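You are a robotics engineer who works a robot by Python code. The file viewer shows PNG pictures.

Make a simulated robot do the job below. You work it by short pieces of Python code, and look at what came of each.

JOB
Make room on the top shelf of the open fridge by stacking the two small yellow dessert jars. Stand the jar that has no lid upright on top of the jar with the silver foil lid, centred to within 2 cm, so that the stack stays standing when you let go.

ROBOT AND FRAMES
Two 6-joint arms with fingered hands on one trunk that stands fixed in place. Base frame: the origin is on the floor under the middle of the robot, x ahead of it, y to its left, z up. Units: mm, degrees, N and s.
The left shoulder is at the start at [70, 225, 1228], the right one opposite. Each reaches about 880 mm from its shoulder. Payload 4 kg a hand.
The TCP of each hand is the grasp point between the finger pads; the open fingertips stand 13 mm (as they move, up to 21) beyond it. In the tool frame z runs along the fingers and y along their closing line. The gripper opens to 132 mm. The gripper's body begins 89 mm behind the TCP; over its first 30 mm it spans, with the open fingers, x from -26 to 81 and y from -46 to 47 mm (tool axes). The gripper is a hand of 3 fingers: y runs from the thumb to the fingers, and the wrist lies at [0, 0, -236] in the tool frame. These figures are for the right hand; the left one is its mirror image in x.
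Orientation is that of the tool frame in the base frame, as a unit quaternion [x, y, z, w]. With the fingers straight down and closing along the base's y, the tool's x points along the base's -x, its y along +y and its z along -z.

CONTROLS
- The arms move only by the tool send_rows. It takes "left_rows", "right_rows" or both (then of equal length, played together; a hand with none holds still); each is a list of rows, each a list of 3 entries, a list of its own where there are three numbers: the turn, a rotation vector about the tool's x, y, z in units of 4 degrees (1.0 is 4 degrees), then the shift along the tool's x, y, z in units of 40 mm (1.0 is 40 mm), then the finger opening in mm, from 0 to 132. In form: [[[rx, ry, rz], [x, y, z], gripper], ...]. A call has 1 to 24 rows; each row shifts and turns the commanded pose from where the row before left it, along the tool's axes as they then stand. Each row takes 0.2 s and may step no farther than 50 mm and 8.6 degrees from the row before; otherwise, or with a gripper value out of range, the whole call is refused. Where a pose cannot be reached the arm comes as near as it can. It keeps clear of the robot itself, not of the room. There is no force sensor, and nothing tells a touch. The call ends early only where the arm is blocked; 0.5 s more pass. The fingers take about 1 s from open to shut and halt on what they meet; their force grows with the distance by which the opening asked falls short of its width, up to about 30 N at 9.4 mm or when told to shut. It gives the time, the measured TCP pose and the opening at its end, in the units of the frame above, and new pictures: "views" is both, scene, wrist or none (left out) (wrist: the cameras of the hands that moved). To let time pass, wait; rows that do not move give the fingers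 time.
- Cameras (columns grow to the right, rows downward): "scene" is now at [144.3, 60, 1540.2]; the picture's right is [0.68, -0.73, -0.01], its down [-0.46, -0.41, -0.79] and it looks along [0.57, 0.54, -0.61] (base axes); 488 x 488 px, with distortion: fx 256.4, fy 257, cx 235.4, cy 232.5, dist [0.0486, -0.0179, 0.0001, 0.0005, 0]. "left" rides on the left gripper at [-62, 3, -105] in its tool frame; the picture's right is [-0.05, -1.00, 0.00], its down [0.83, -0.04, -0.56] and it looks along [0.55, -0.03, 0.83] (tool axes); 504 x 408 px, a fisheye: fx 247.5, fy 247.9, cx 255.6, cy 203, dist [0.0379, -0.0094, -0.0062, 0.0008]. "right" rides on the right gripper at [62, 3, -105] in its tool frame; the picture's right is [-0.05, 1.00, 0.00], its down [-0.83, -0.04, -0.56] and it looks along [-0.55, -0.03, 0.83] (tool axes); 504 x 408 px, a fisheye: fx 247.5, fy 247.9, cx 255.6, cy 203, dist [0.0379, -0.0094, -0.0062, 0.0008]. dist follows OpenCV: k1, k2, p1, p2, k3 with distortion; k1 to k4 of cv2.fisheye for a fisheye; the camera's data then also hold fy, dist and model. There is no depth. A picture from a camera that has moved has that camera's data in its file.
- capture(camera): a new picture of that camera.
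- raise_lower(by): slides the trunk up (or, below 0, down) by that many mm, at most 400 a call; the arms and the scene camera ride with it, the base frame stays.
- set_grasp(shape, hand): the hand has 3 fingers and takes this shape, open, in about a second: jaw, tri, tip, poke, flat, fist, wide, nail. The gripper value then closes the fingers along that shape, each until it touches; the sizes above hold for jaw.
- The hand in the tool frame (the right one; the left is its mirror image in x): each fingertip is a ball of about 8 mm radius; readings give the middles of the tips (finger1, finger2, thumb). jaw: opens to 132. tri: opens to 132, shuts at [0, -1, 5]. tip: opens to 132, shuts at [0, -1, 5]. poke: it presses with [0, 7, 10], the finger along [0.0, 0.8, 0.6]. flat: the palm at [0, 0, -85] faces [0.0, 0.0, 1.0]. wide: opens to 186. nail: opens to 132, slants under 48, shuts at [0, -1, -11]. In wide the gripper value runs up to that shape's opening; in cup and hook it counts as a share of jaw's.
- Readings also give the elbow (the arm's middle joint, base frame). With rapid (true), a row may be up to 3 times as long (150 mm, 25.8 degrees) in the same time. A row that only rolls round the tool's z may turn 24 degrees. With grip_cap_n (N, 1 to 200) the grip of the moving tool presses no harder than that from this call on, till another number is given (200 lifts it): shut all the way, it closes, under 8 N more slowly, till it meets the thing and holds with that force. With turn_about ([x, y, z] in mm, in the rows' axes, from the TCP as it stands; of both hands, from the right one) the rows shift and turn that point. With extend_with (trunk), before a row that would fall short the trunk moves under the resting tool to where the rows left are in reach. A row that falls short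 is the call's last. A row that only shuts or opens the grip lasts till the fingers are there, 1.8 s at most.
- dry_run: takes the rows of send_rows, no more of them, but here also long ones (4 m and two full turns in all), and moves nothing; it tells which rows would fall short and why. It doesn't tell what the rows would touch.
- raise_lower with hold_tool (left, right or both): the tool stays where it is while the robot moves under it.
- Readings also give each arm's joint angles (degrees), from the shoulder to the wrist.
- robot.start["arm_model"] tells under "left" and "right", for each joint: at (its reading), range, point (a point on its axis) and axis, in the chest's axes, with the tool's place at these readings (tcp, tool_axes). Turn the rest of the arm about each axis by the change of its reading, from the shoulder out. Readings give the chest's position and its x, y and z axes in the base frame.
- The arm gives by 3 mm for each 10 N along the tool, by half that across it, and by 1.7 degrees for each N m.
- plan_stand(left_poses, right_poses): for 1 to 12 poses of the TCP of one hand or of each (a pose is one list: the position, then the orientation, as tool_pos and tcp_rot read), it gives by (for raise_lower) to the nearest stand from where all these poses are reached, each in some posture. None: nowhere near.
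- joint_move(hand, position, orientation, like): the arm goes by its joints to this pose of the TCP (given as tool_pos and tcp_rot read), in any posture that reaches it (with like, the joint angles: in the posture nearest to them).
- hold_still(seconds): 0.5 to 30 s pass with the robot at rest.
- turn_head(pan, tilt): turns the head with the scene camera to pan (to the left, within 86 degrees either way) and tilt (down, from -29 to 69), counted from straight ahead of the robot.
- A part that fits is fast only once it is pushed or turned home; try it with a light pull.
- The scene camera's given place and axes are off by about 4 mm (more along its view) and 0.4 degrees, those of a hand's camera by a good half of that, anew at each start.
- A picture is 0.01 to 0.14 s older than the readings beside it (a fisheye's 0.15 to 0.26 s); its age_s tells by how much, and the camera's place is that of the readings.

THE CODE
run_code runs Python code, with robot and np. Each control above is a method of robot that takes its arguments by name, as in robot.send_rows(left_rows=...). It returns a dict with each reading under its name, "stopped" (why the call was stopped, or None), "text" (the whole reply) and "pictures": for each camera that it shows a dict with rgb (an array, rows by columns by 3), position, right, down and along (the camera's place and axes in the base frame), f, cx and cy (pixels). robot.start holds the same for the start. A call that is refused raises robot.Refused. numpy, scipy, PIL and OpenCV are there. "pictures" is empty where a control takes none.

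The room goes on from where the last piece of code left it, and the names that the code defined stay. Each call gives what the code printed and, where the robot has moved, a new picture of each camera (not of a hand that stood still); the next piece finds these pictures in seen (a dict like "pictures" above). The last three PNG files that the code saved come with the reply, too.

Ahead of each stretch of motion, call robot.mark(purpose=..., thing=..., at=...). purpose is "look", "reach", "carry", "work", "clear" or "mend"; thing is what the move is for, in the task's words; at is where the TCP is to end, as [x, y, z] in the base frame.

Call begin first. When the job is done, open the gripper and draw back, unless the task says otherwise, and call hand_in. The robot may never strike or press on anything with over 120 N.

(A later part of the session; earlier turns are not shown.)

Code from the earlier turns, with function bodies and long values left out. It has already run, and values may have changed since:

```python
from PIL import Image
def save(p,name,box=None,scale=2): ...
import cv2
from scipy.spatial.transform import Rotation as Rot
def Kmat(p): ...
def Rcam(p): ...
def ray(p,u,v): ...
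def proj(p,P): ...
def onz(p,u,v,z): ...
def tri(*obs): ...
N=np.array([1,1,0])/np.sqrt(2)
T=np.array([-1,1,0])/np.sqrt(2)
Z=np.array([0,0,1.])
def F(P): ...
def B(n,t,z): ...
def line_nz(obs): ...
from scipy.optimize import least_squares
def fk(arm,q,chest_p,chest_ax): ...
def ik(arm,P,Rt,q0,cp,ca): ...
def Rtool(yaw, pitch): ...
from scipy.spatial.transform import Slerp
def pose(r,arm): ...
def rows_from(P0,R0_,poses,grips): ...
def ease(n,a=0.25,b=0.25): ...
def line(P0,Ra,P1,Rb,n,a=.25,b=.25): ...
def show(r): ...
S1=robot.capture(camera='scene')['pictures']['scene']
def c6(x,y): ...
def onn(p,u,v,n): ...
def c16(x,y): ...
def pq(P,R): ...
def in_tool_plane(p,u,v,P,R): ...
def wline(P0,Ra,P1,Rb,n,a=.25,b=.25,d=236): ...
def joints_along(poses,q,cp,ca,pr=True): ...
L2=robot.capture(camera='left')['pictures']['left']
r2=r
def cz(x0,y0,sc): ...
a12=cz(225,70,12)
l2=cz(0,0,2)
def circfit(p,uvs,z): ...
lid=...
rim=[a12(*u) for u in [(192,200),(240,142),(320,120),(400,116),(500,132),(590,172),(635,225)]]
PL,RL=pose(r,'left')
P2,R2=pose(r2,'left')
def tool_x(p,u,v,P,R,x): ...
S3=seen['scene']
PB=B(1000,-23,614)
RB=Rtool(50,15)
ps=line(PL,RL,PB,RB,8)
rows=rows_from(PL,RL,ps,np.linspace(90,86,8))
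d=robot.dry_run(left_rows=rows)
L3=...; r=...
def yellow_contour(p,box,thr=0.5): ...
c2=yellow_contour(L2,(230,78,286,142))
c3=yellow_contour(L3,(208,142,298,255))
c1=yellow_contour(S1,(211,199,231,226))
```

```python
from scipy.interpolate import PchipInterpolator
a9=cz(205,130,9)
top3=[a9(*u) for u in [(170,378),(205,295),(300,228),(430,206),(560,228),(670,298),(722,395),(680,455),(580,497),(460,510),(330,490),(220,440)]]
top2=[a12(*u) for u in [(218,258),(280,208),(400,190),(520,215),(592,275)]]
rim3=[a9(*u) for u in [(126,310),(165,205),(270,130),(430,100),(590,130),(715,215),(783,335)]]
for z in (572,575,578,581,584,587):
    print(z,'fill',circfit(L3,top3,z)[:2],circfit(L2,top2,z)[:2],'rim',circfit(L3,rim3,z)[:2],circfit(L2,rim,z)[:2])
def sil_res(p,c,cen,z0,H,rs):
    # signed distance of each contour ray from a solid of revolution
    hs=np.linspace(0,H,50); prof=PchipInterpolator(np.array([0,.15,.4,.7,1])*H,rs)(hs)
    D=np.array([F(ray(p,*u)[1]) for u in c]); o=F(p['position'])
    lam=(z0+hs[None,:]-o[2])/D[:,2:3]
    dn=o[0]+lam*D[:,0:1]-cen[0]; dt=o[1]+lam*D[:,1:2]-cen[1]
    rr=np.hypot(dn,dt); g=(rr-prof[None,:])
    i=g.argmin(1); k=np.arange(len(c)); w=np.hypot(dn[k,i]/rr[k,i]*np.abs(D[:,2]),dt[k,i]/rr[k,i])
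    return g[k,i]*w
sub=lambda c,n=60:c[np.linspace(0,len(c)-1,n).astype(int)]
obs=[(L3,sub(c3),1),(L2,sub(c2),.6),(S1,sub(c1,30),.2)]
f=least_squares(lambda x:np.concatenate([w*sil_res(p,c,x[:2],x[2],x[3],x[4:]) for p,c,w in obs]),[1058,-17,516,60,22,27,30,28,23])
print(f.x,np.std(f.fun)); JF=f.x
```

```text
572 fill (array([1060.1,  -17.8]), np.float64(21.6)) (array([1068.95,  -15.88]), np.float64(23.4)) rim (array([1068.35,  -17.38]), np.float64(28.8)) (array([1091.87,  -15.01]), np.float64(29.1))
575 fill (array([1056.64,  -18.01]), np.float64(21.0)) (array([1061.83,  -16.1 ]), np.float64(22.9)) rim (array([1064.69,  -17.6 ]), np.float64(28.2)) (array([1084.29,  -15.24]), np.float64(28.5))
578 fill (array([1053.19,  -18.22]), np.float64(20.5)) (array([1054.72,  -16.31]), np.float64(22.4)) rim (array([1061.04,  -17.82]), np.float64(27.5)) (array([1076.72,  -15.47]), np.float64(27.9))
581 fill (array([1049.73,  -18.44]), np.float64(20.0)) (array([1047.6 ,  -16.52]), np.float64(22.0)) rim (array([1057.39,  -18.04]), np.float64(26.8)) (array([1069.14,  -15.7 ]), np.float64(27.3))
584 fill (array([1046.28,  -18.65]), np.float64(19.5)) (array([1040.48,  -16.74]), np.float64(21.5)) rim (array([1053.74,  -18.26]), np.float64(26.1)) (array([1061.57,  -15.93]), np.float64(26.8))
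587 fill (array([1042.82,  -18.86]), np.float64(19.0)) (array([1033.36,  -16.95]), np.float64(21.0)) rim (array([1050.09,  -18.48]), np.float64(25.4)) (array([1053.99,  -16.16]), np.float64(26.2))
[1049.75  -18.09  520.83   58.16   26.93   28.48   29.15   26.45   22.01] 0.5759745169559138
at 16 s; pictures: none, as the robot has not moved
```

```python
def bez(ctrl,Ra,Rb,n,a=.25,b=.35):
    ctrl=np.array(ctrl,float); uu=np.linspace(0,1,200); pts=[]
    for u in uu:
        c=ctrl.copy()
        while len(c)>1: c=c[:-1]*(1-u)+c[1:]*u
        pts.append(c[0])
    pts=np.array(pts); sarc=np.r_[0,np.cumsum(np.linalg.norm(np.diff(pts,axis=0),axis=1))];sarc/=sarc[-1]
    sl=Slerp([0,1],Rot.from_matrix([Ra,Rb]))
    return [(np.array([np.interp(u,sarc,pts[:,k]) for k in range(3)]),sl(min(u,1)).as_matrix()) for u in ease(n,a,b)]
PL,RL=pose(r,'left')
PG=B(1046,-18.3,552);RG=Rtool(50,15)
ps=bez([PL,B(1043,-19,606),PG],RL,RG,7)
rows=rows_from(PL,RL,ps,np.linspace(86,82,7))
d=robot.dry_run(left_rows=rows);print(d['text'])
if 'every row is in reach' in d['text']:
    robot.mark(purpose='reach',thing='dessert jar that has no lid',at=PG.tolist())
    r=robot.send_rows(left_rows=rows); show(r); print(r['left_fingertips']); r4=r
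    L4=robot.capture(camera='left')['pictures']['left']
    save(L4,'a.png',None,2)
```

```text
every row is in reach
left fingertips at the last pose, as now bent (base frame): [[719.0, 766.0, 565.0], [715.0, 761.0, 541.0], [795.0, 697.0, 553.0]]
stopped None
t 18.1
left_tool_pos [751.3, 727.8, 553.8]
left_tcp_rot [-0.336, 0.721, 0.262, 0.547]
left_opening 82.5
left_joint angles [110.5, 34.3, 0.0, 41.3, 59.0, 23.4, 26.4]
right_tool_pos [401.1, -234.9, 417.2]
chest position [13.7, -0.1, 662.7]
F left [1045.88  -16.62  553.8 ]
[[-12.2, 49.6, 4.6], [12.4, 48.3, 4.8], [-0.4, -49.7, 3.8]]
at 18 s; pictures: scene, left, a.png
```

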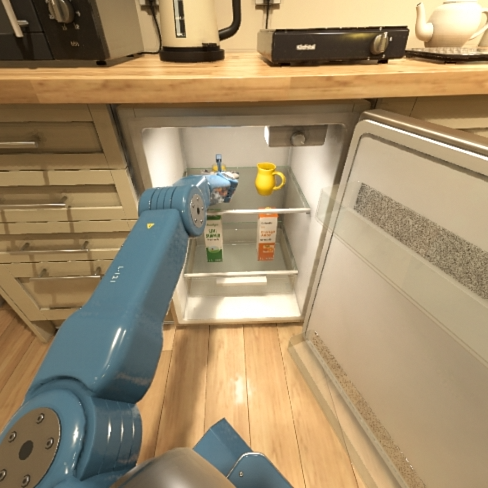

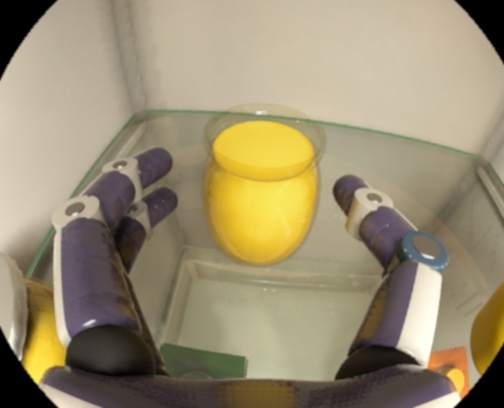

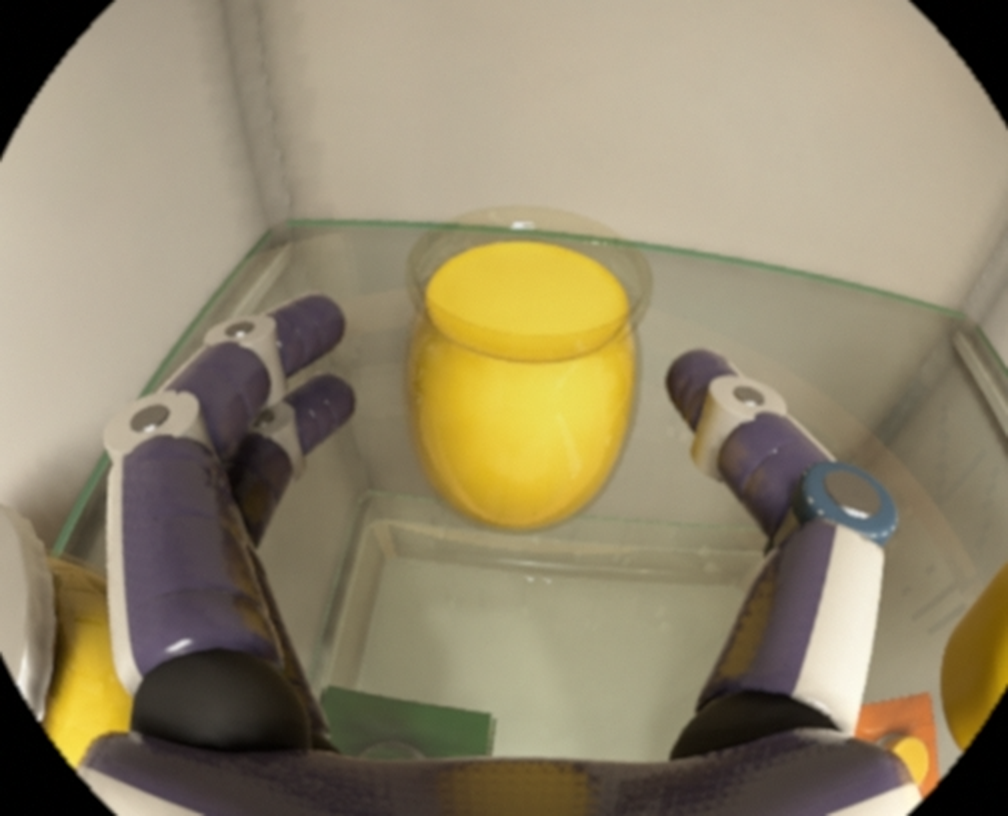

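```python
c4=yellow_contour(L4,(195,112,328,275))
obs=[(L4,sub(c4),1),(L3,sub(c3),1),(L2,sub(c2),.6)]
f=least_squares(lambda x:np.concatenate([w*sil_res(p,c,x[:2],x[2],x[3],x[4:]) for p,c,w in obs]),JF)
print(f.x,np.std(f.fun))
f1=least_squares(lambda x:sil_res(L4,sub(c4),x[:2],x[2],f.x[3],f.x[4:]),f.x[:3]);print('L4 only',f1.x,np.std(f1.fun))
P4,R4=pose(r4,'left')
print('jar axis at belly in tool',R4.T@(B(f1.x[0],f1.x[1],550)-P4))
print('tips F',[F(P4+R4@np.array(t)) for t in r4['left_fingertips']], 'proj',proj(L4,[P4+R4@np.array(t) for t in r4['left_fingertips']]))
save(L4,'a.png',(130,90,390,280),4)
```

```text
[1051.38  -18.21  519.76   58.31   27.05   28.66   29.25   26.53   21.86] 0.6016782353366554
L4 only [1052.34  -18.39  519.21] 0.28269331085890714
jar axis at belly in tool [ 1.98 -2.41  7.04]
tips F [array([1048.84,   33.38,  564.85]), array([1042.65,   31.73,  541.07]), array([1054.33,  -65.73,  552.67])] proj [[157.17 162.51]
 [166.11 203.69]
 [350.05 192.75]]
at 18 s; pictures: a.png
```

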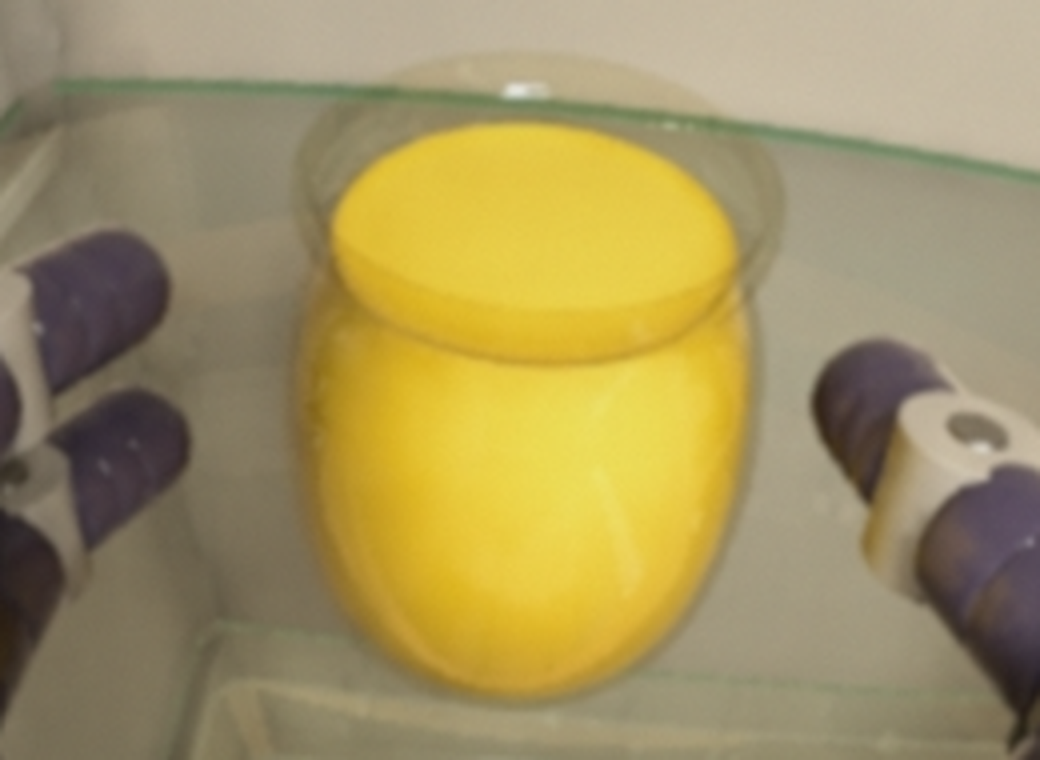

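```python
PL,RL=pose(r,'left')
PG=B(1051,-18.2,551)
rows=rows_from(PL,RL,[(PL+(PG-PL)*.6,RL),(PG,RL),(PG,RL),(PG,RL)],[78,74,70,0])
d=robot.dry_run(left_rows=rows);print(d['text'])
if 'every row is in reach' in d['text']:
    robot.mark(purpose='reach',thing='dessert jar that has no lid',at=PG.tolist())
    r=robot.send_rows(left_rows=rows,grip_cap_n=16); show(r); print(r['left_fingertips']); r5=r
    L5=robot.capture(camera='left')['pictures']['left']
    save(L5,'a.png',None,2)
    c5=yellow_contour(L5,(190,112,325,280))
    f5=least_squares(lambda x:sil_res(L5,sub(c5),x[:2],x[2],f.x[3],f.x[4:]),f.x[:3],loss='soft_l1',f_scale=.5);print('L5',f5.x,np.std(f5.fun))
    P5,R5=pose(r5,'left');print('jar axis at belly in tool',R5.T@(B(f5.x[0],f5.x[1],550)-P5))
```

```text
every row is in reach
left fingertips at the last pose, as now bent (base frame): [[725.0, 767.0, 562.0], [721.0, 762.0, 539.0], [798.0, 700.0, 550.0]]
stopped None
t 20.3
left_tool_pos [757.4, 731.0, 551.7]
left_tcp_rot [-0.335, 0.721, 0.261, 0.548]
left_opening 55.4
left_joint angles [107.6, 33.7, 0.0, 36.8, 64.3, 21.9, 22.5]
right_tool_pos [401.0, -234.9, 417.2]
chest position [13.7, -0.1, 662.7]
F left [1052.46  -18.67  551.7 ]
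[[-11.7, 33.2, 5.1], [11.4, 37.2, 4.3], [-0.9, -37.3, 4.7]]
L5 [1051.55  -18.03  520.51] 0.4166784345715319
jar axis at belly in tool [ 1.87  0.7  -0.37]
at 20 s; pictures: scene, left, a.png
```

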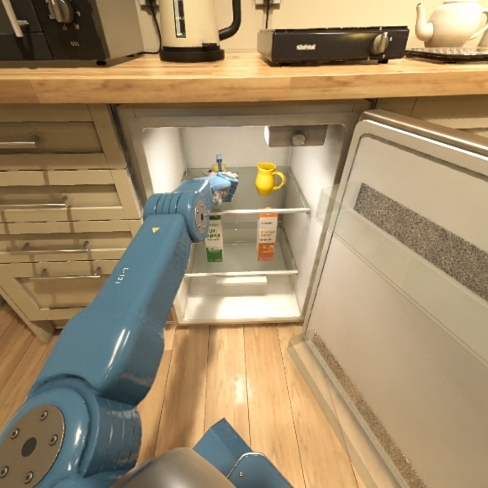

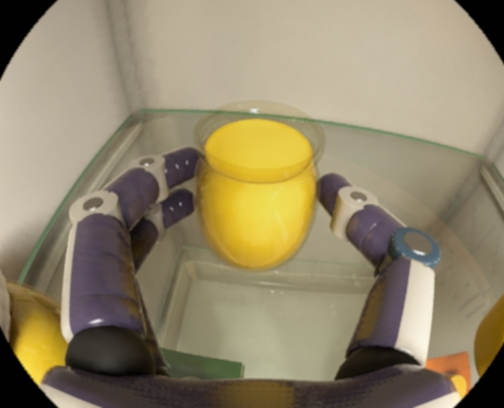

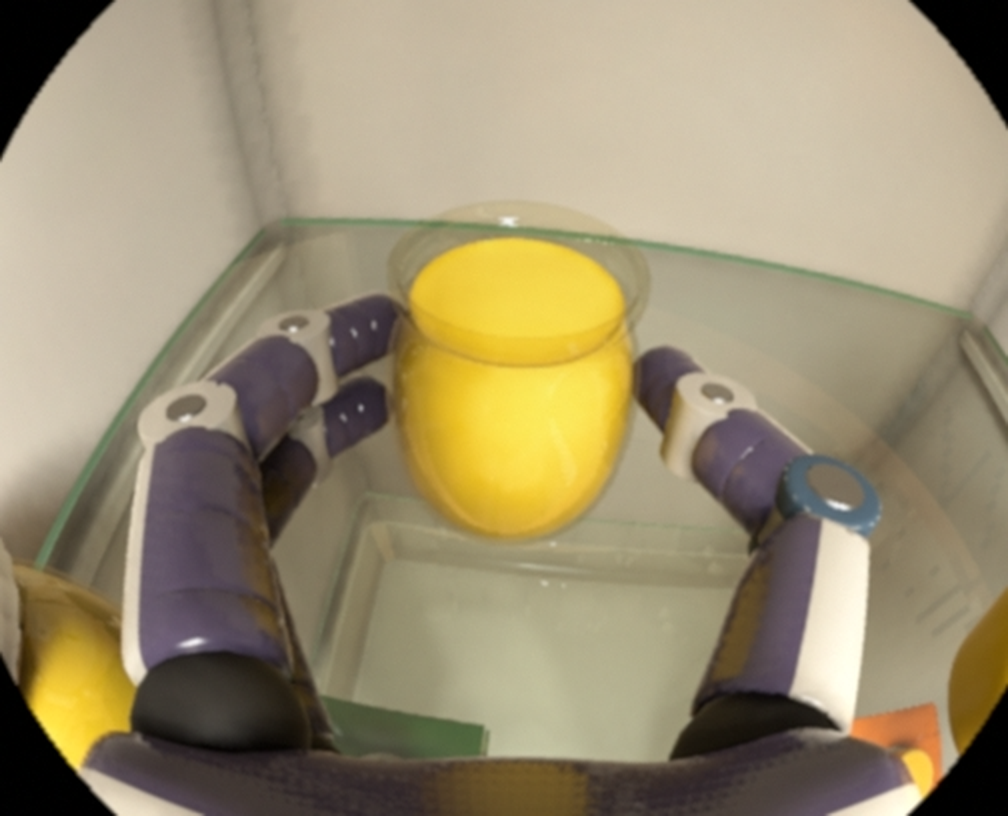

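```python
PL,RL=pose(r,'left')
Rz=lambda a:Rot.from_euler('z',a,degrees=True).as_matrix()
PH=B(949.5,70.5,645);dyaw=20
pp=bez([PL,PL+[0,0,105],B(1030,2,668),PH],RL,RL,14,.25,.3)
hd=np.linalg.norm((PH-PL)[:2])
ps=[(P,Rz(dyaw*np.linalg.norm((P-PL)[:2])/hd)@RL) for P,_ in pp]
for P,R_ in ps: print(F(P).round(0),end=' ')
rows=rows_from(PL,RL,ps,[0]*len(ps))
d=robot.dry_run(left_rows=rows);print(d['text'])
if 'every row is in reach' in d['text']:
    robot.mark(purpose='carry',thing='dessert jar that has no lid',at=PH.tolist())
    r=robot.send_rows(left_rows=rows); show(r); print(r['left_fingertips']); r6=r
    L6=robot.capture(camera='left')['pictures']['left']
    save(L6,'a.png',None,2)
```

```text
[1052.  -19.  556.] [1052.  -19.  565.] [1052.  -18.  579.] [1050.  -16.  600.] [1046.  -13.  620.] [1039.   -6.  638.] [1026.    4.  650.] [1011.   18.  654.] [996.  31. 655.] [980.  44. 652.] [967.  55. 650.] [958.  63. 647.] [953.  68. 646.] [949.  70. 645.] every row is in reach
left fingertips at the last pose, as now bent (base frame): [[592.0, 739.0, 654.0], [586.0, 734.0, 630.0], [657.0, 711.0, 642.0]]
stopped None
t 24.4
left_tool_pos [620.2, 722.0, 643.6]
left_tcp_rot [-0.457, 0.649, 0.349, 0.498]
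left_opening 52.9
left_joint angles [142.5, 41.1, 0.0, 76.3, 54.7, 56.6, 23.8]
right_tool_pos [401.1, -234.8, 417.2]
chest position [13.7, 0.1, 662.7]
F left [949.08  71.98 643.6 ]
[[-11.9, 31.1, 5.7], [11.9, 36.7, 4.6], [-1.1, -35.9, 3.4]]
at 24 s; pictures: scene, left, a.png
```

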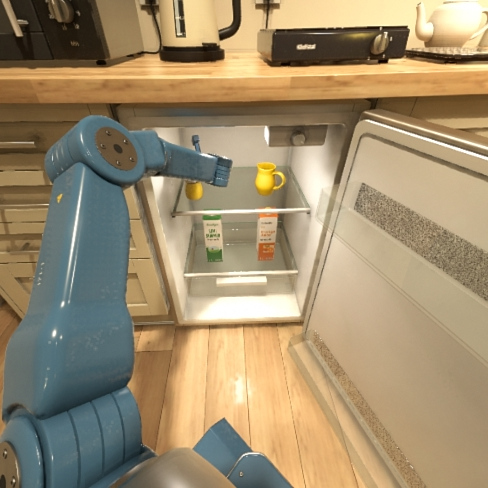

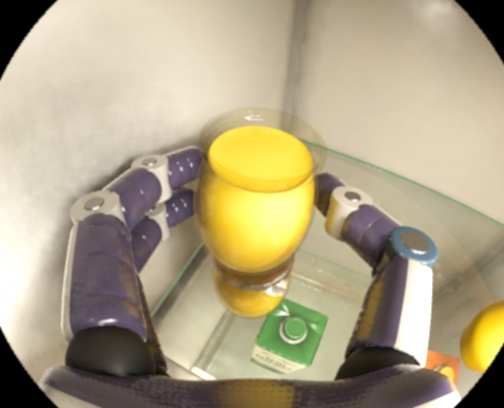

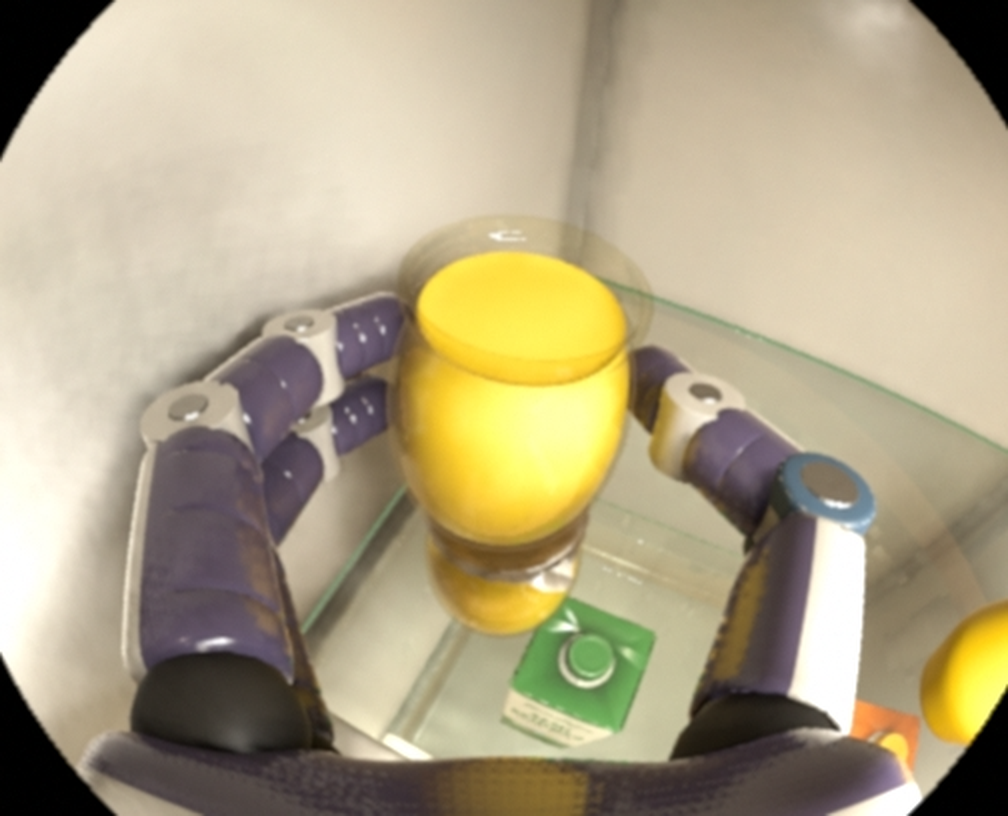

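```python
save(L5,'a.png',(180,90,340,280),5)
save(L6,'b.png',(180,90,340,280),5)
save(L6,'c.png',(195,235,310,330),9)
```

```text
at 24 s; pictures: a.png, b.png, c.png
```

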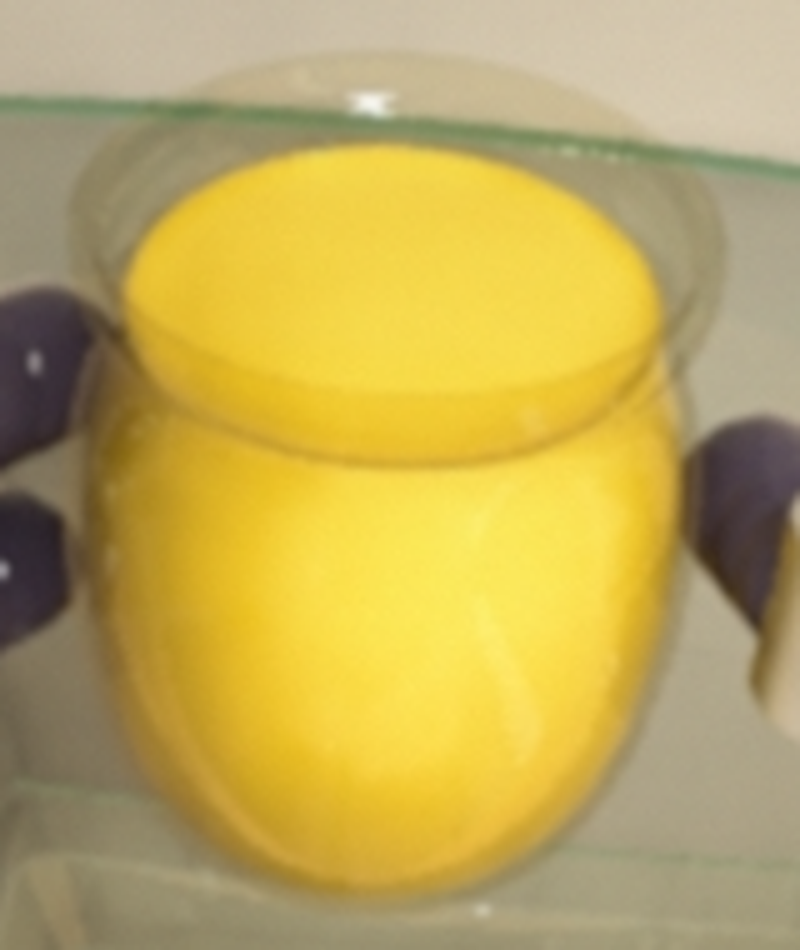

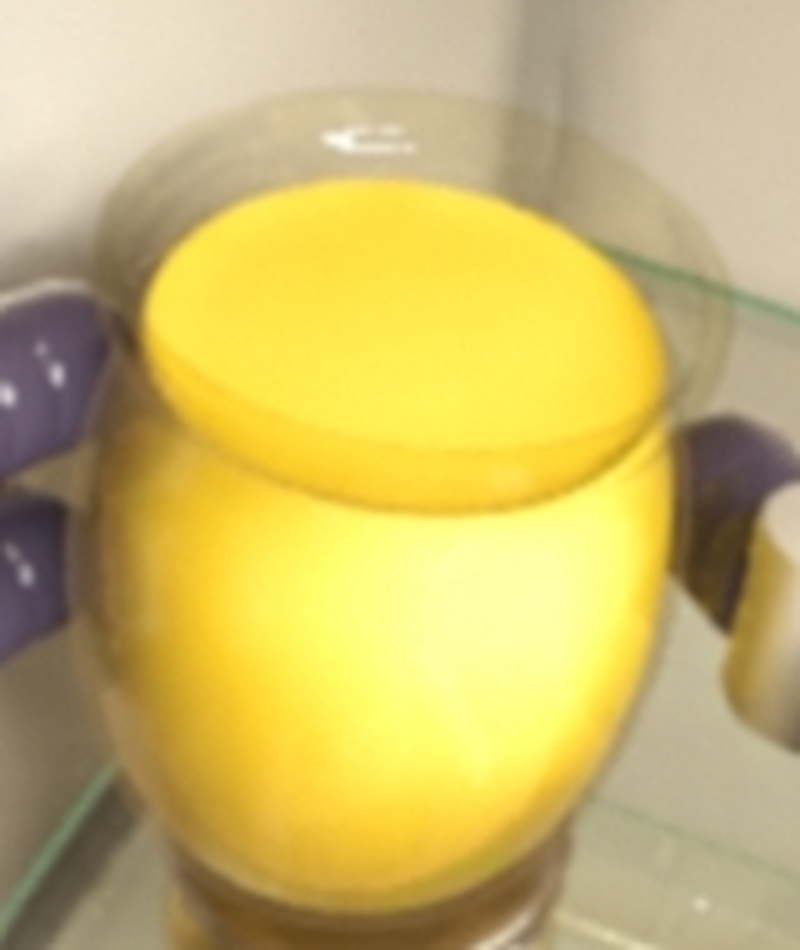

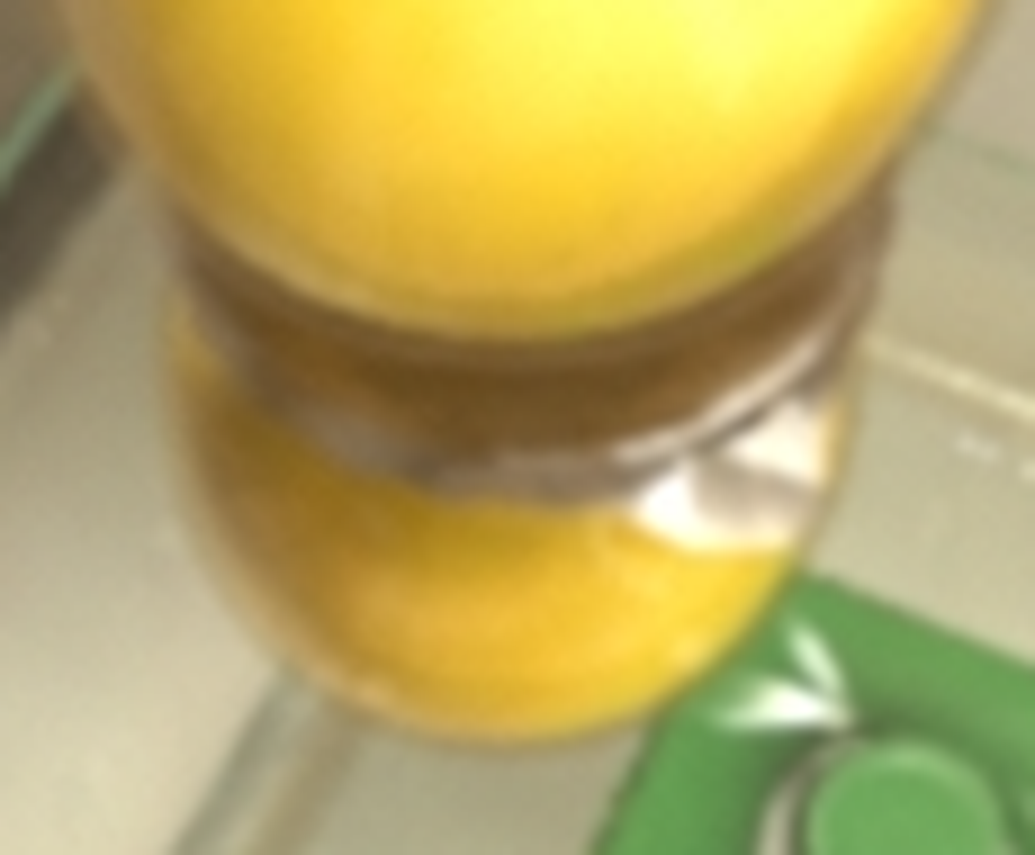

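```python
a5=cz(180,90,5);c9=cz(195,235,9)
def yc(p,box,lo_hi=None,thr=0.62):
    im=p['rgb'].astype(float); x0,y0,x1,y1=box
    y=((im[...,0]+im[...,1])/2-im[...,2])/(im.sum(2)/3+1)
    up=cv2.resize(y[y0:y1,x0:x1],None,fx=8,fy=8,interpolation=cv2.INTER_CUBIC)
    cs,_=cv2.findContours((up>thr).astype('uint8'),cv2.RETR_EXTERNAL,cv2.CHAIN_APPROX_NONE); c=max(cs,key=len)[:,0,:].astype(float)
    return np.c_[x0+(c[:,0]+.5)/8-.5,y0+(c[:,1]+.5)/8-.5]
rim5=[a5(*u) for u in [(68,220),(95,155),(175,98),(280,60),(385,50),(500,63),(600,102),(690,175),(727,260)]]
rim6=[a5(*u) for u in [(94,255),(118,188),(190,130),(290,94),(385,86),(500,101),(600,142),(695,225),(736,315)]]
fill5=[a5(*u) for u in [(125,295),(160,228),(250,168),(390,144),(520,170),(620,238),(661,315),(600,362),(500,388),(400,394),(280,377),(190,345)]]
fill6=[a5(*u) for u in [(144,315),(175,250),(260,197),(375,179),(510,205),(620,282),(667,380),(620,425),(540,448),(440,450),(300,425),(200,380)]]
low5=[a5(*u) for u in [(185,405),(260,445),(340,463),(420,466),(520,450),(600,412)]]
low6=[a5(*u) for u in [(200,440),(270,483),(360,509),(450,515),(540,501),(610,463)]]
gl5=[a5(*u) for u in [(80,560),(95,690),(145,795),(240,878),(375,912),(500,880),(590,795),(660,665),(693,520)]]
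gl6=[a5(*u) for u in [(75,560),(82,670),(125,790),(215,892),(350,930),(490,900),(590,795),(660,650),(684,500)]]
def circ_res(p,uvs,C,ax,h,rad):
    out=[]
    for uv in uvs:
        o,d=ray(p,*uv); c=C+ax*h; X=o+d*((c-o)@ax)/(d@ax); v=X-c; rr=np.linalg.norm(v)
        w=np.linalg.norm(np.cross(v/rr,d)); out.append((rr-rad)*w)
    return np.array(out)
def sil_gen(p,uvs,C,ax,hs,prof):
    out=[]
    for uv in uvs:
        o,d=ray(p,*uv); cc=C[None]+hs[:,None]*ax[None]; X=o+d[None]*(((cc-o)@ax)/(d@ax))[:,None]; v=X-cc; rr=np.linalg.norm(v,axis=1)
        i=(rr-prof).argmin(); out.append((rr[i]-prof[i])*np.linalg.norm(np.cross(v[i]/rr[i],d)))
    return np.array(out)
hs=np.linspace(0,60,61)
def model_res(p,dat,C,ax,m):
    prof=PchipInterpolator([0,10,26,45,60],m[6:11])(hs)
    return np.r_[circ_res(p,dat[0],C,ax,m[0],m[1]),circ_res(p,dat[1],C,ax,m[2],m[3]),circ_res(p,dat[2],C,ax,m[4],m[5]),sil_gen(p,dat[3],C,ax,hs,prof)]
C5=B(1051.5,-18.1,517)
m0=np.array([70,26.5,61,21.5,66,26,25,29,30.5,28,23.5])
fm=least_squares(lambda m:np.r_[model_res(L5,(rim5,fill5,low5,gl5),C5,Z,m),0.05*(m-m0)],m0); print(fm.x,np.std(fm.fun)); M=fm.x
def axv(a,b): v=Z+N*a+T*b; return v/np.linalg.norm(v)
for nm,p,dat,x0 in (('L5',L5,(rim5,fill5,low5,gl5),[1051,-18,517,0,0]),('L6',L6,(rim6,fill6,low6,gl6),[948,72,607,0,0])):
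    g=least_squares(lambda x:model_res(p,dat,B(*x[:3]),axv(*x[3:]),M),x0); print(nm,g.x[:3],np.degrees(g.x[3:]),np.std(g.fun))
G6=g.x
lid6=[c9(*u) for u in [(190,280),(270,365),(380,425),(500,452),(620,447),(720,405),(810,335),(868,235)]]
for z in (583,585,587,589,591):
    print(z,circfit(L6,lid6,z)[:2],circfit(L2,lid,z)[:2])
```

```text
[69.7  25.74 63.98 19.78 61.   21.93 27.08 29.8  30.67 28.57 25.05] 0.6926726215851952
L5 [1051.03  -17.84  517.  ] [0.48 0.04] 0.7518987069883344
L6 [945.12  71.75 605.82] [ 0.66 -2.51] 0.7093305432353194
583 (array([951.28,  71.94]), np.float64(28.5)) (array([957.42,  74.27]), np.float64(27.4))
585 (array([950.16,  71.48]), np.float64(28.1)) (array([953.9 ,  72.82]), np.float64(27.0))
587 (array([949.04,  71.02]), np.float64(27.7)) (array([950.38,  71.38]), np.float64(26.6))
589 (array([947.92,  70.56]), np.float64(27.3)) (array([946.85,  69.94]), np.float64(26.2))
591 (array([946.8 ,  70.09]), np.float64(26.9)) (array([943.33,  68.49]), np.float64(25.8))
at 24 s; pictures: none, as the robot has not moved
```

```python
def model_res2(p,dat,C,ax,m):
    prof=PchipInterpolator([0,10,26,45,60],m[8:13])(hs)
    return np.r_[circ_res(p,dat[0],C,ax,m[0],m[1]),circ_res(p,dat[1][:7],C,ax,m[2],m[3]),circ_res(p,dat[1][7:],C,ax,m[4],m[5]),circ_res(p,dat[2],C,ax,m[6],m[7]),sil_gen(p,dat[3],C,ax,hs,prof)]
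m0=np.array([70,26.5,61,21.5,70,24,66,26,25,29,30.5,28,23.5])
d5=(rim5,fill5,low5,gl5);d6=(rim6,fill6,low6,gl6)
def allres(x):
    m=x[:13]
    return np.r_[model_res2(L5,d5,B(1051.5,x[13],517),axv(0,x[14]),m),model_res2(L6,d6,B(*x[15:18]),axv(*x[18:20]),m),0.03*(m-m0)]
g=least_squares(allres,np.r_[m0,-18,0,946,72,606,0,0]); M2=g.x[:13]
print(M2,'L5',g.x[13],np.degrees(g.x[14]),'L6',g.x[15:18],np.degrees(g.x[18:20]),np.std(g.fun)); print(g.fun[:-13].round(1))
G6=g.x[15:20]
P6,R6=pose(r6,'left');P5,R5=pose(r5,'left')
print('hand tilt change',np.degrees(F((R6@R5.T)@Z)[:2]))
def overlay(p,C,ax,circs,box,sc,name):
    im=Image.fromarray(p['rgb'].astype('uint8')).crop(box);im=np.array(im.resize((im.width*sc,im.height*sc),Image.LANCZOS))
    for (C,ax,h,rad,col) in circs:
        e1=np.cross(ax,N);e1/=np.linalg.norm(e1);e2=np.cross(ax,e1);th=np.linspace(0,2*np.pi,60)
        uv=proj(p,C+ax*h+rad*(np.outer(np.cos(th),e1)+np.outer(np.sin(th),e2)))
        for u in uv: cv2.circle(im,(int((u[0]-box[0]+.5)*sc),int((u[1]-box[1]+.5)*sc)),1,col,-1)
    Image.fromarray(im).save(name)
C6=B(*G6[:3]);ax6=axv(*G6[3:])
overlay(L6,None,None,[(C6,ax6,M2[0],M2[1],(255,0,0)),(C6,ax6,M2[2],M2[3],(0,0,255)),(C6,ax6,0,M2[8],(255,0,0)),(B(948.5,70.7,588),Z,0,27,(0,255,255))],(180,90,340,330),4,'a.png')
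```

```text
[69.78 25.59 61.36 22.07 70.12 24.52 60.67 21.65 27.22 29.8  30.57 28.44
 20.53] L5 -17.773908977864128 -0.06298450279456774 L6 [945.56  71.89 605.82] [ 0.34 -2.65] 0.24448660034515868
[ 0.2 -0.  -0.5  0.1  0.3  0.4  0.  -0.3  0.4  0.1 -0.5 -0.1  0.3  0.2
 -0.3  0.2 -0.1 -0.   0.1  0.1  0.1  0.4  0.3  0.  -0.1 -0.2 -0.2 -0.6
  0.6  0.3 -0.1 -0.2 -0.  -0.5  0.1  0.4  0.  -0.3 -0.5  0.   0.3  0.5
  0.2 -0.4  0.3 -0.   0.   0.1  0.2  0.1 -0.5  0.3  0.   0.1 -0.1 -0.1
  0.   0.3  0.1 -0.1 -0.2 -0.1 -0.2 -0.3  0.2 -0.1  0.3 -0.2  0.4 -0.2
 -0.1 -0.1]
hand tilt change [-0.45  0.51]
at 24 s; pictures: a.png
```

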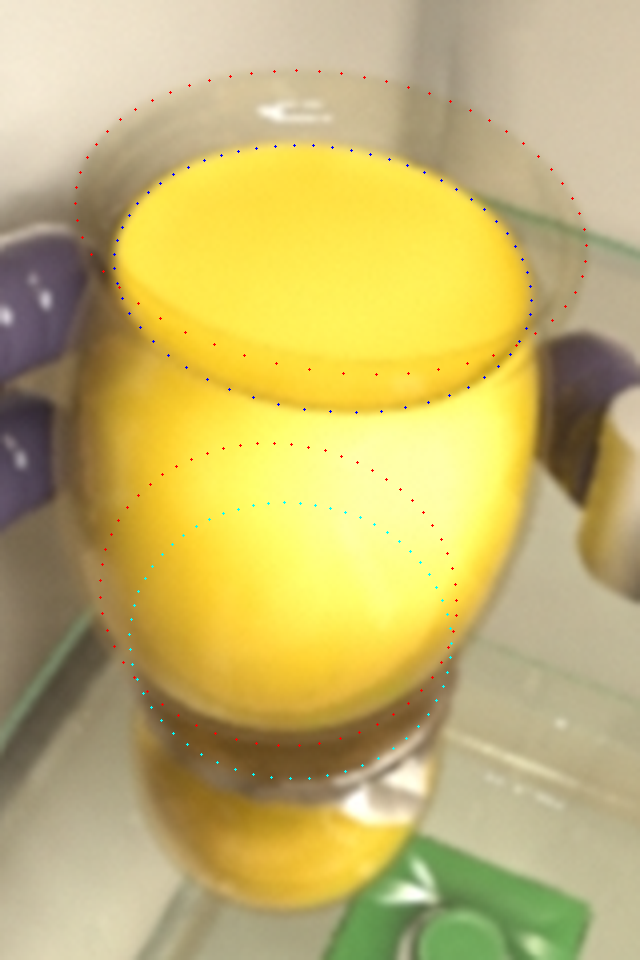

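```python
PL,RL=pose(r,'left')
cr=np.cross(ax6,Z); Rc=Rot.from_rotvec(cr/np.linalg.norm(cr)*np.arcsin(np.linalg.norm(cr))).as_matrix()
Ct=B(948.6,70.8,586.8)
RP=Rc@RL; PP=Ct+Rc@(PL-C6)
print(F(PP))
sl=Slerp([0,1],Rot.from_matrix([RL,RP]))
ps=[]
for uh,uz in [(.3,.15),(.7,.38),(.95,.6),(1,.76),(1,.87),(1,.95),(1,1)]:
    P=PL+(PP-PL)*np.array([uh,uh,uz]); ps.append((P,sl(uh).as_matrix()))
rows=rows_from(PL,RL,ps,[0]*len(ps))
d=robot.dry_run(left_rows=rows);print(d['text'])
if 'every row is in reach' in d['text']:
    robot.mark(purpose='carry',thing='dessert jar that has no lid',at=PP.tolist())
    r=robot.send_rows(left_rows=rows); show(r); print(r['left_fingertips']); r7=r
    L7=robot.capture(camera='left')['pictures']['left']
    save(L7,'a.png',(180,90,340,280),5); save(L7,'b.png',(195,235,310,330),9)
```

```text
[951.89  72.63 624.56]
every row is in reach
left fingertips at the last pose, as now bent (base frame): [[595.0, 741.0, 633.0], [589.0, 736.0, 610.0], [657.0, 714.0, 625.0]]
stopped None
t 26.1
left_tool_pos [621.2, 722.8, 628.7]
left_tcp_rot [-0.465, 0.644, 0.331, 0.509]
left_opening 53.0
left_joint angles [140.9, 41.8, 0.0, 76.3, 53.0, 55.6, 28.3]
right_tool_pos [400.8, -235.1, 417.2]
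chest position [13.2, -0.4, 662.8]
F left [950.35  71.84 628.7 ]
[[-11.9, 31.1, 5.7], [11.9, 36.7, 4.6], [-1.1, -35.9, 3.4]]
at 26 s; pictures: scene, left, a.png, b.png
```

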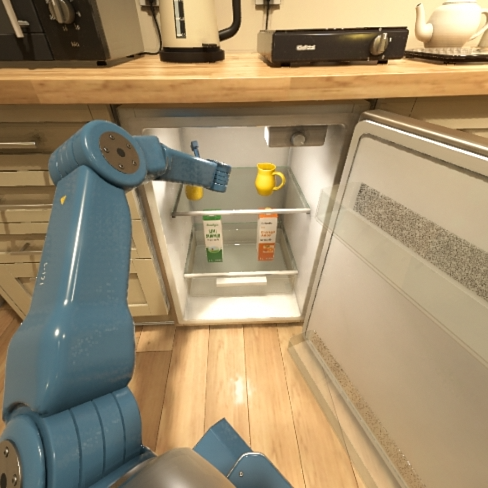

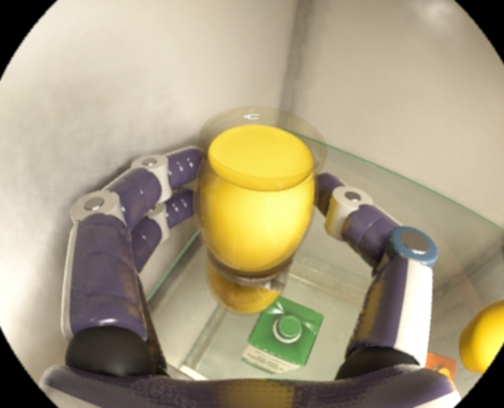

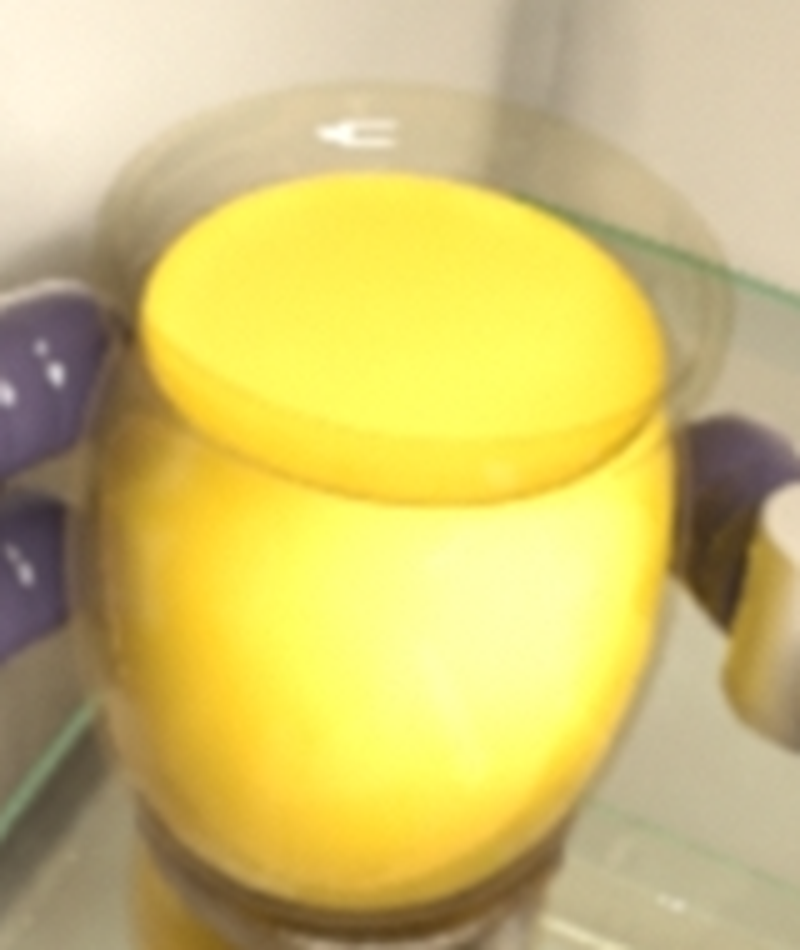

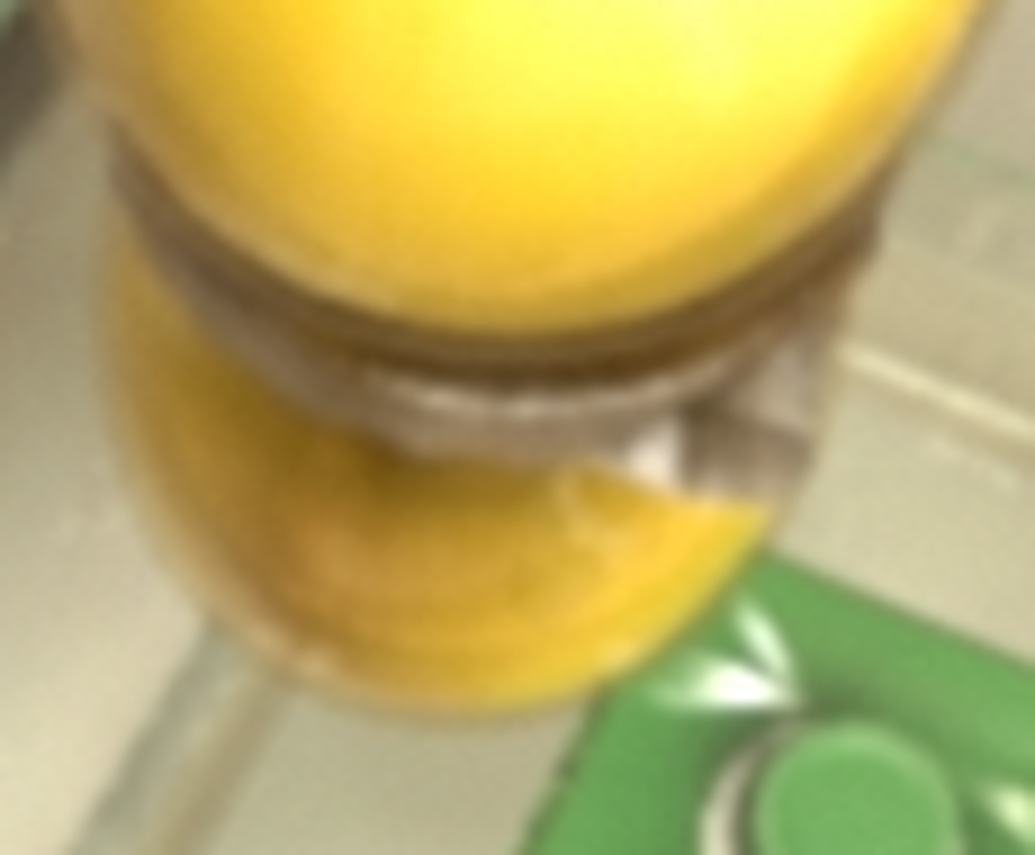

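```python
P7,R7=pose(r7,'left')
print('rot err (tool axes, deg)',np.degrees(Rot.from_matrix(RP.T@R7).as_rotvec()),'pos err',F(P7-PP))
for nm,R_ in (('grasp',R5),('hover',R6),('aim',RP),('now',R7)): print(nm,'pitch',np.degrees(np.arcsin(-R_[2,2])).round(2),'roll',np.degrees(np.arcsin(R_[2,1])).round(2))
# track the jar edges from the hover picture to this one
def refine(pA,pB,uvs,cen):
    from scipy.ndimage import map_coordinates as mc
    def feat(p):
        im=p['rgb'].astype(float); return np.log(im+8)
    A,Bm=feat(pA),feat(pB); out=[]
    for uv in uvs:
        uv=np.array(uv); nrm=uv-cen; nrm/=np.linalg.norm(nrm); tg=np.array([-nrm[1],nrm[0]]); ss=np.arange(-3,3.01,.25)
        def prof(I,o):
            v=0
            for w in (-2,-1,0,1,2):
                q=uv[None]+np.outer(ss+o,nrm)+w*tg; v=v+np.stack([mc(I[...,k],[q[:,1],q[:,0]],order=1) for k in range(3)],1)
            v=v-v.mean(0); return v/np.linalg.norm(v)
        a=prof(A,0); os_=np.arange(-3.5,3.51,.1); o=os_[np.argmax([(a*prof(Bm,o)).sum() for o in os_])]
        out.append(tuple(uv+o*nrm))
    return out
rim7=[a5(*u) for u in [(94,250),(118,183),(190,124),(290,88),(385,81),(500,96),(600,138),(695,220),(735,308)]]
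fill7=[a5(*u) for u in [(142,310),(175,243),(260,191),(375,173),(510,199),(620,277),(666,374),(620,416),(540,437),(440,439),(300,414),(200,370)]]
low7=refine(L6,L7,low6,np.array(a5(410,340)))
gl7=[a5(*u) for u in [(75,560),(82,670),(125,790),(215,889),(350,927),(490,898),(590,795),(660,650),(684,500)]]
g7=least_squares(lambda x:model_res2(L7,(rim7,fill7,low7,gl7),B(*x[:3]),axv(*x[3:]),M2),[948,71,590,0,0]); print('jar',g7.x[:3],np.degrees(g7.x[3:]),np.std(g7.fun))
print('if rigid',F(P7+R7@R6.T@(C6-P6)),np.degrees(F(R7@R6.T@ax6)[:2]))
lid7=[c9(*u) for u in [(125,180),(190,275),(290,345),(400,388),(520,400),(640,390),(740,345),(820,280),(870,215)]]
for z in (585,587,589,591):
    print(z,circfit(L7,lid7,z)[:2],circfit(L6,lid6,z)[:2],circfit(L2,lid,z)[:2])
```

```text
rot err (tool axes, deg) [ 0.61 -0.65  0.14] pos err [-1.54 -0.79  4.14]
grasp pitch 15.28 roll 0.53
hover pitch 15.09 roll -0.12
aim pitch 15.89 roll -2.66
now pitch 15.21 roll -2.7
jar [949.68  72.21 590.56] [-0.45 -0.05] 0.295645647392104
if rigid [947.46  70.21 590.9 ] [-0.63 -0.25]
585 (array([951.38,  72.15]), np.float64(28.6)) (array([950.16,  71.48]), np.float64(28.1)) (array([953.9 ,  72.82]), np.float64(27.0))
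587 (array([950.14,  71.71]), np.float64(28.2)) (array([949.04,  71.02]), np.float64(27.7)) (array([950.38,  71.38]), np.float64(26.6))
589 (array([948.89,  71.26]), np.float64(27.8)) (array([947.92,  70.56]), np.float64(27.3)) (array([946.85,  69.94]), np.float64(26.2))
591 (array([947.65,  70.82]), np.float64(27.3)) (array([946.8 ,  70.09]), np.float64(26.9)) (array([943.33,  68.49]), np.float64(25.8))
at 26 s; pictures: none, as the robot has not moved
```

```python
PL,RL=pose(r,'left'); PQ=PL+[0,0,-3.0]
rows=rows_from(PL,RL,[(PL+[0,0,-1.5],RL),(PQ,RL)],[0,0])
robot.mark(purpose='carry',thing='dessert jar that has no lid',at=PQ.tolist())
r=robot.send_rows(left_rows=rows); show(r); print(r['left_fingertips']); r8=r
L8=robot.capture(camera='left')['pictures']['left']
P8,R8=pose(r8,'left');print('pitch',np.degrees(np.arcsin(-R8[2,2])))
def shift(pA,pB,box):
    x0,y0,x1,y1=box
    A=cv2.cvtColor(pA['rgb'].astype('uint8'),cv2.COLOR_RGB2GRAY).astype('float32');Bq=cv2.cvtColor(pB['rgb'].astype('uint8'),cv2.COLOR_RGB2GRAY).astype('float32')
    W=np.array([[1,0,x0],[0,1,y0]],'float32')
    cc,W=cv2.findTransformECC(A[y0:y1,x0:x1].copy(),Bq,W,cv2.MOTION_TRANSLATION,(3,100,1e-6),None,3)
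    return W[:,2]-[x0,y0],round(cc,3)
for nm,box in dict(jartop=(205,112,300,200),finger=(70,190,130,230),lower=(205,285,262,320),milk=(268,308,318,365),jug=(455,300,500,375)).items():
    print(nm,shift(L7,L8,box))
save(L8,'a.png',(180,90,340,280),5); save(L8,'b.png',(195,235,310,330),9)
```

```text
stopped None
t 26.6
left_tool_pos [621.2, 723.1, 628.4]
left_tcp_rot [-0.467, 0.642, 0.333, 0.509]
left_opening 53.0
left_joint angles [140.8, 41.9, 0.0, 76.3, 52.8, 55.6, 28.5]
right_tool_pos [400.7, -235.2, 417.3]
chest position [13.1, -0.6, 662.8]
F left [950.56  72.05 628.4 ]
[[-11.9, 31.1, 5.7], [11.9, 36.7, 4.6], [-1.1, -35.9, 3.4]]
pitch 15.083411473081675
jartop (array([-0.11, -0.37]), 0.993)
finger (array([0.  , 0.04]), 0.999)
lower (array([0.05, 0.6 ]), 0.995)
milk (array([0.23, 0.58]), 0.995)
jug (array([0.07, 0.07]), 0.994)
at 27 s; pictures: scene, a.png, b.png
```

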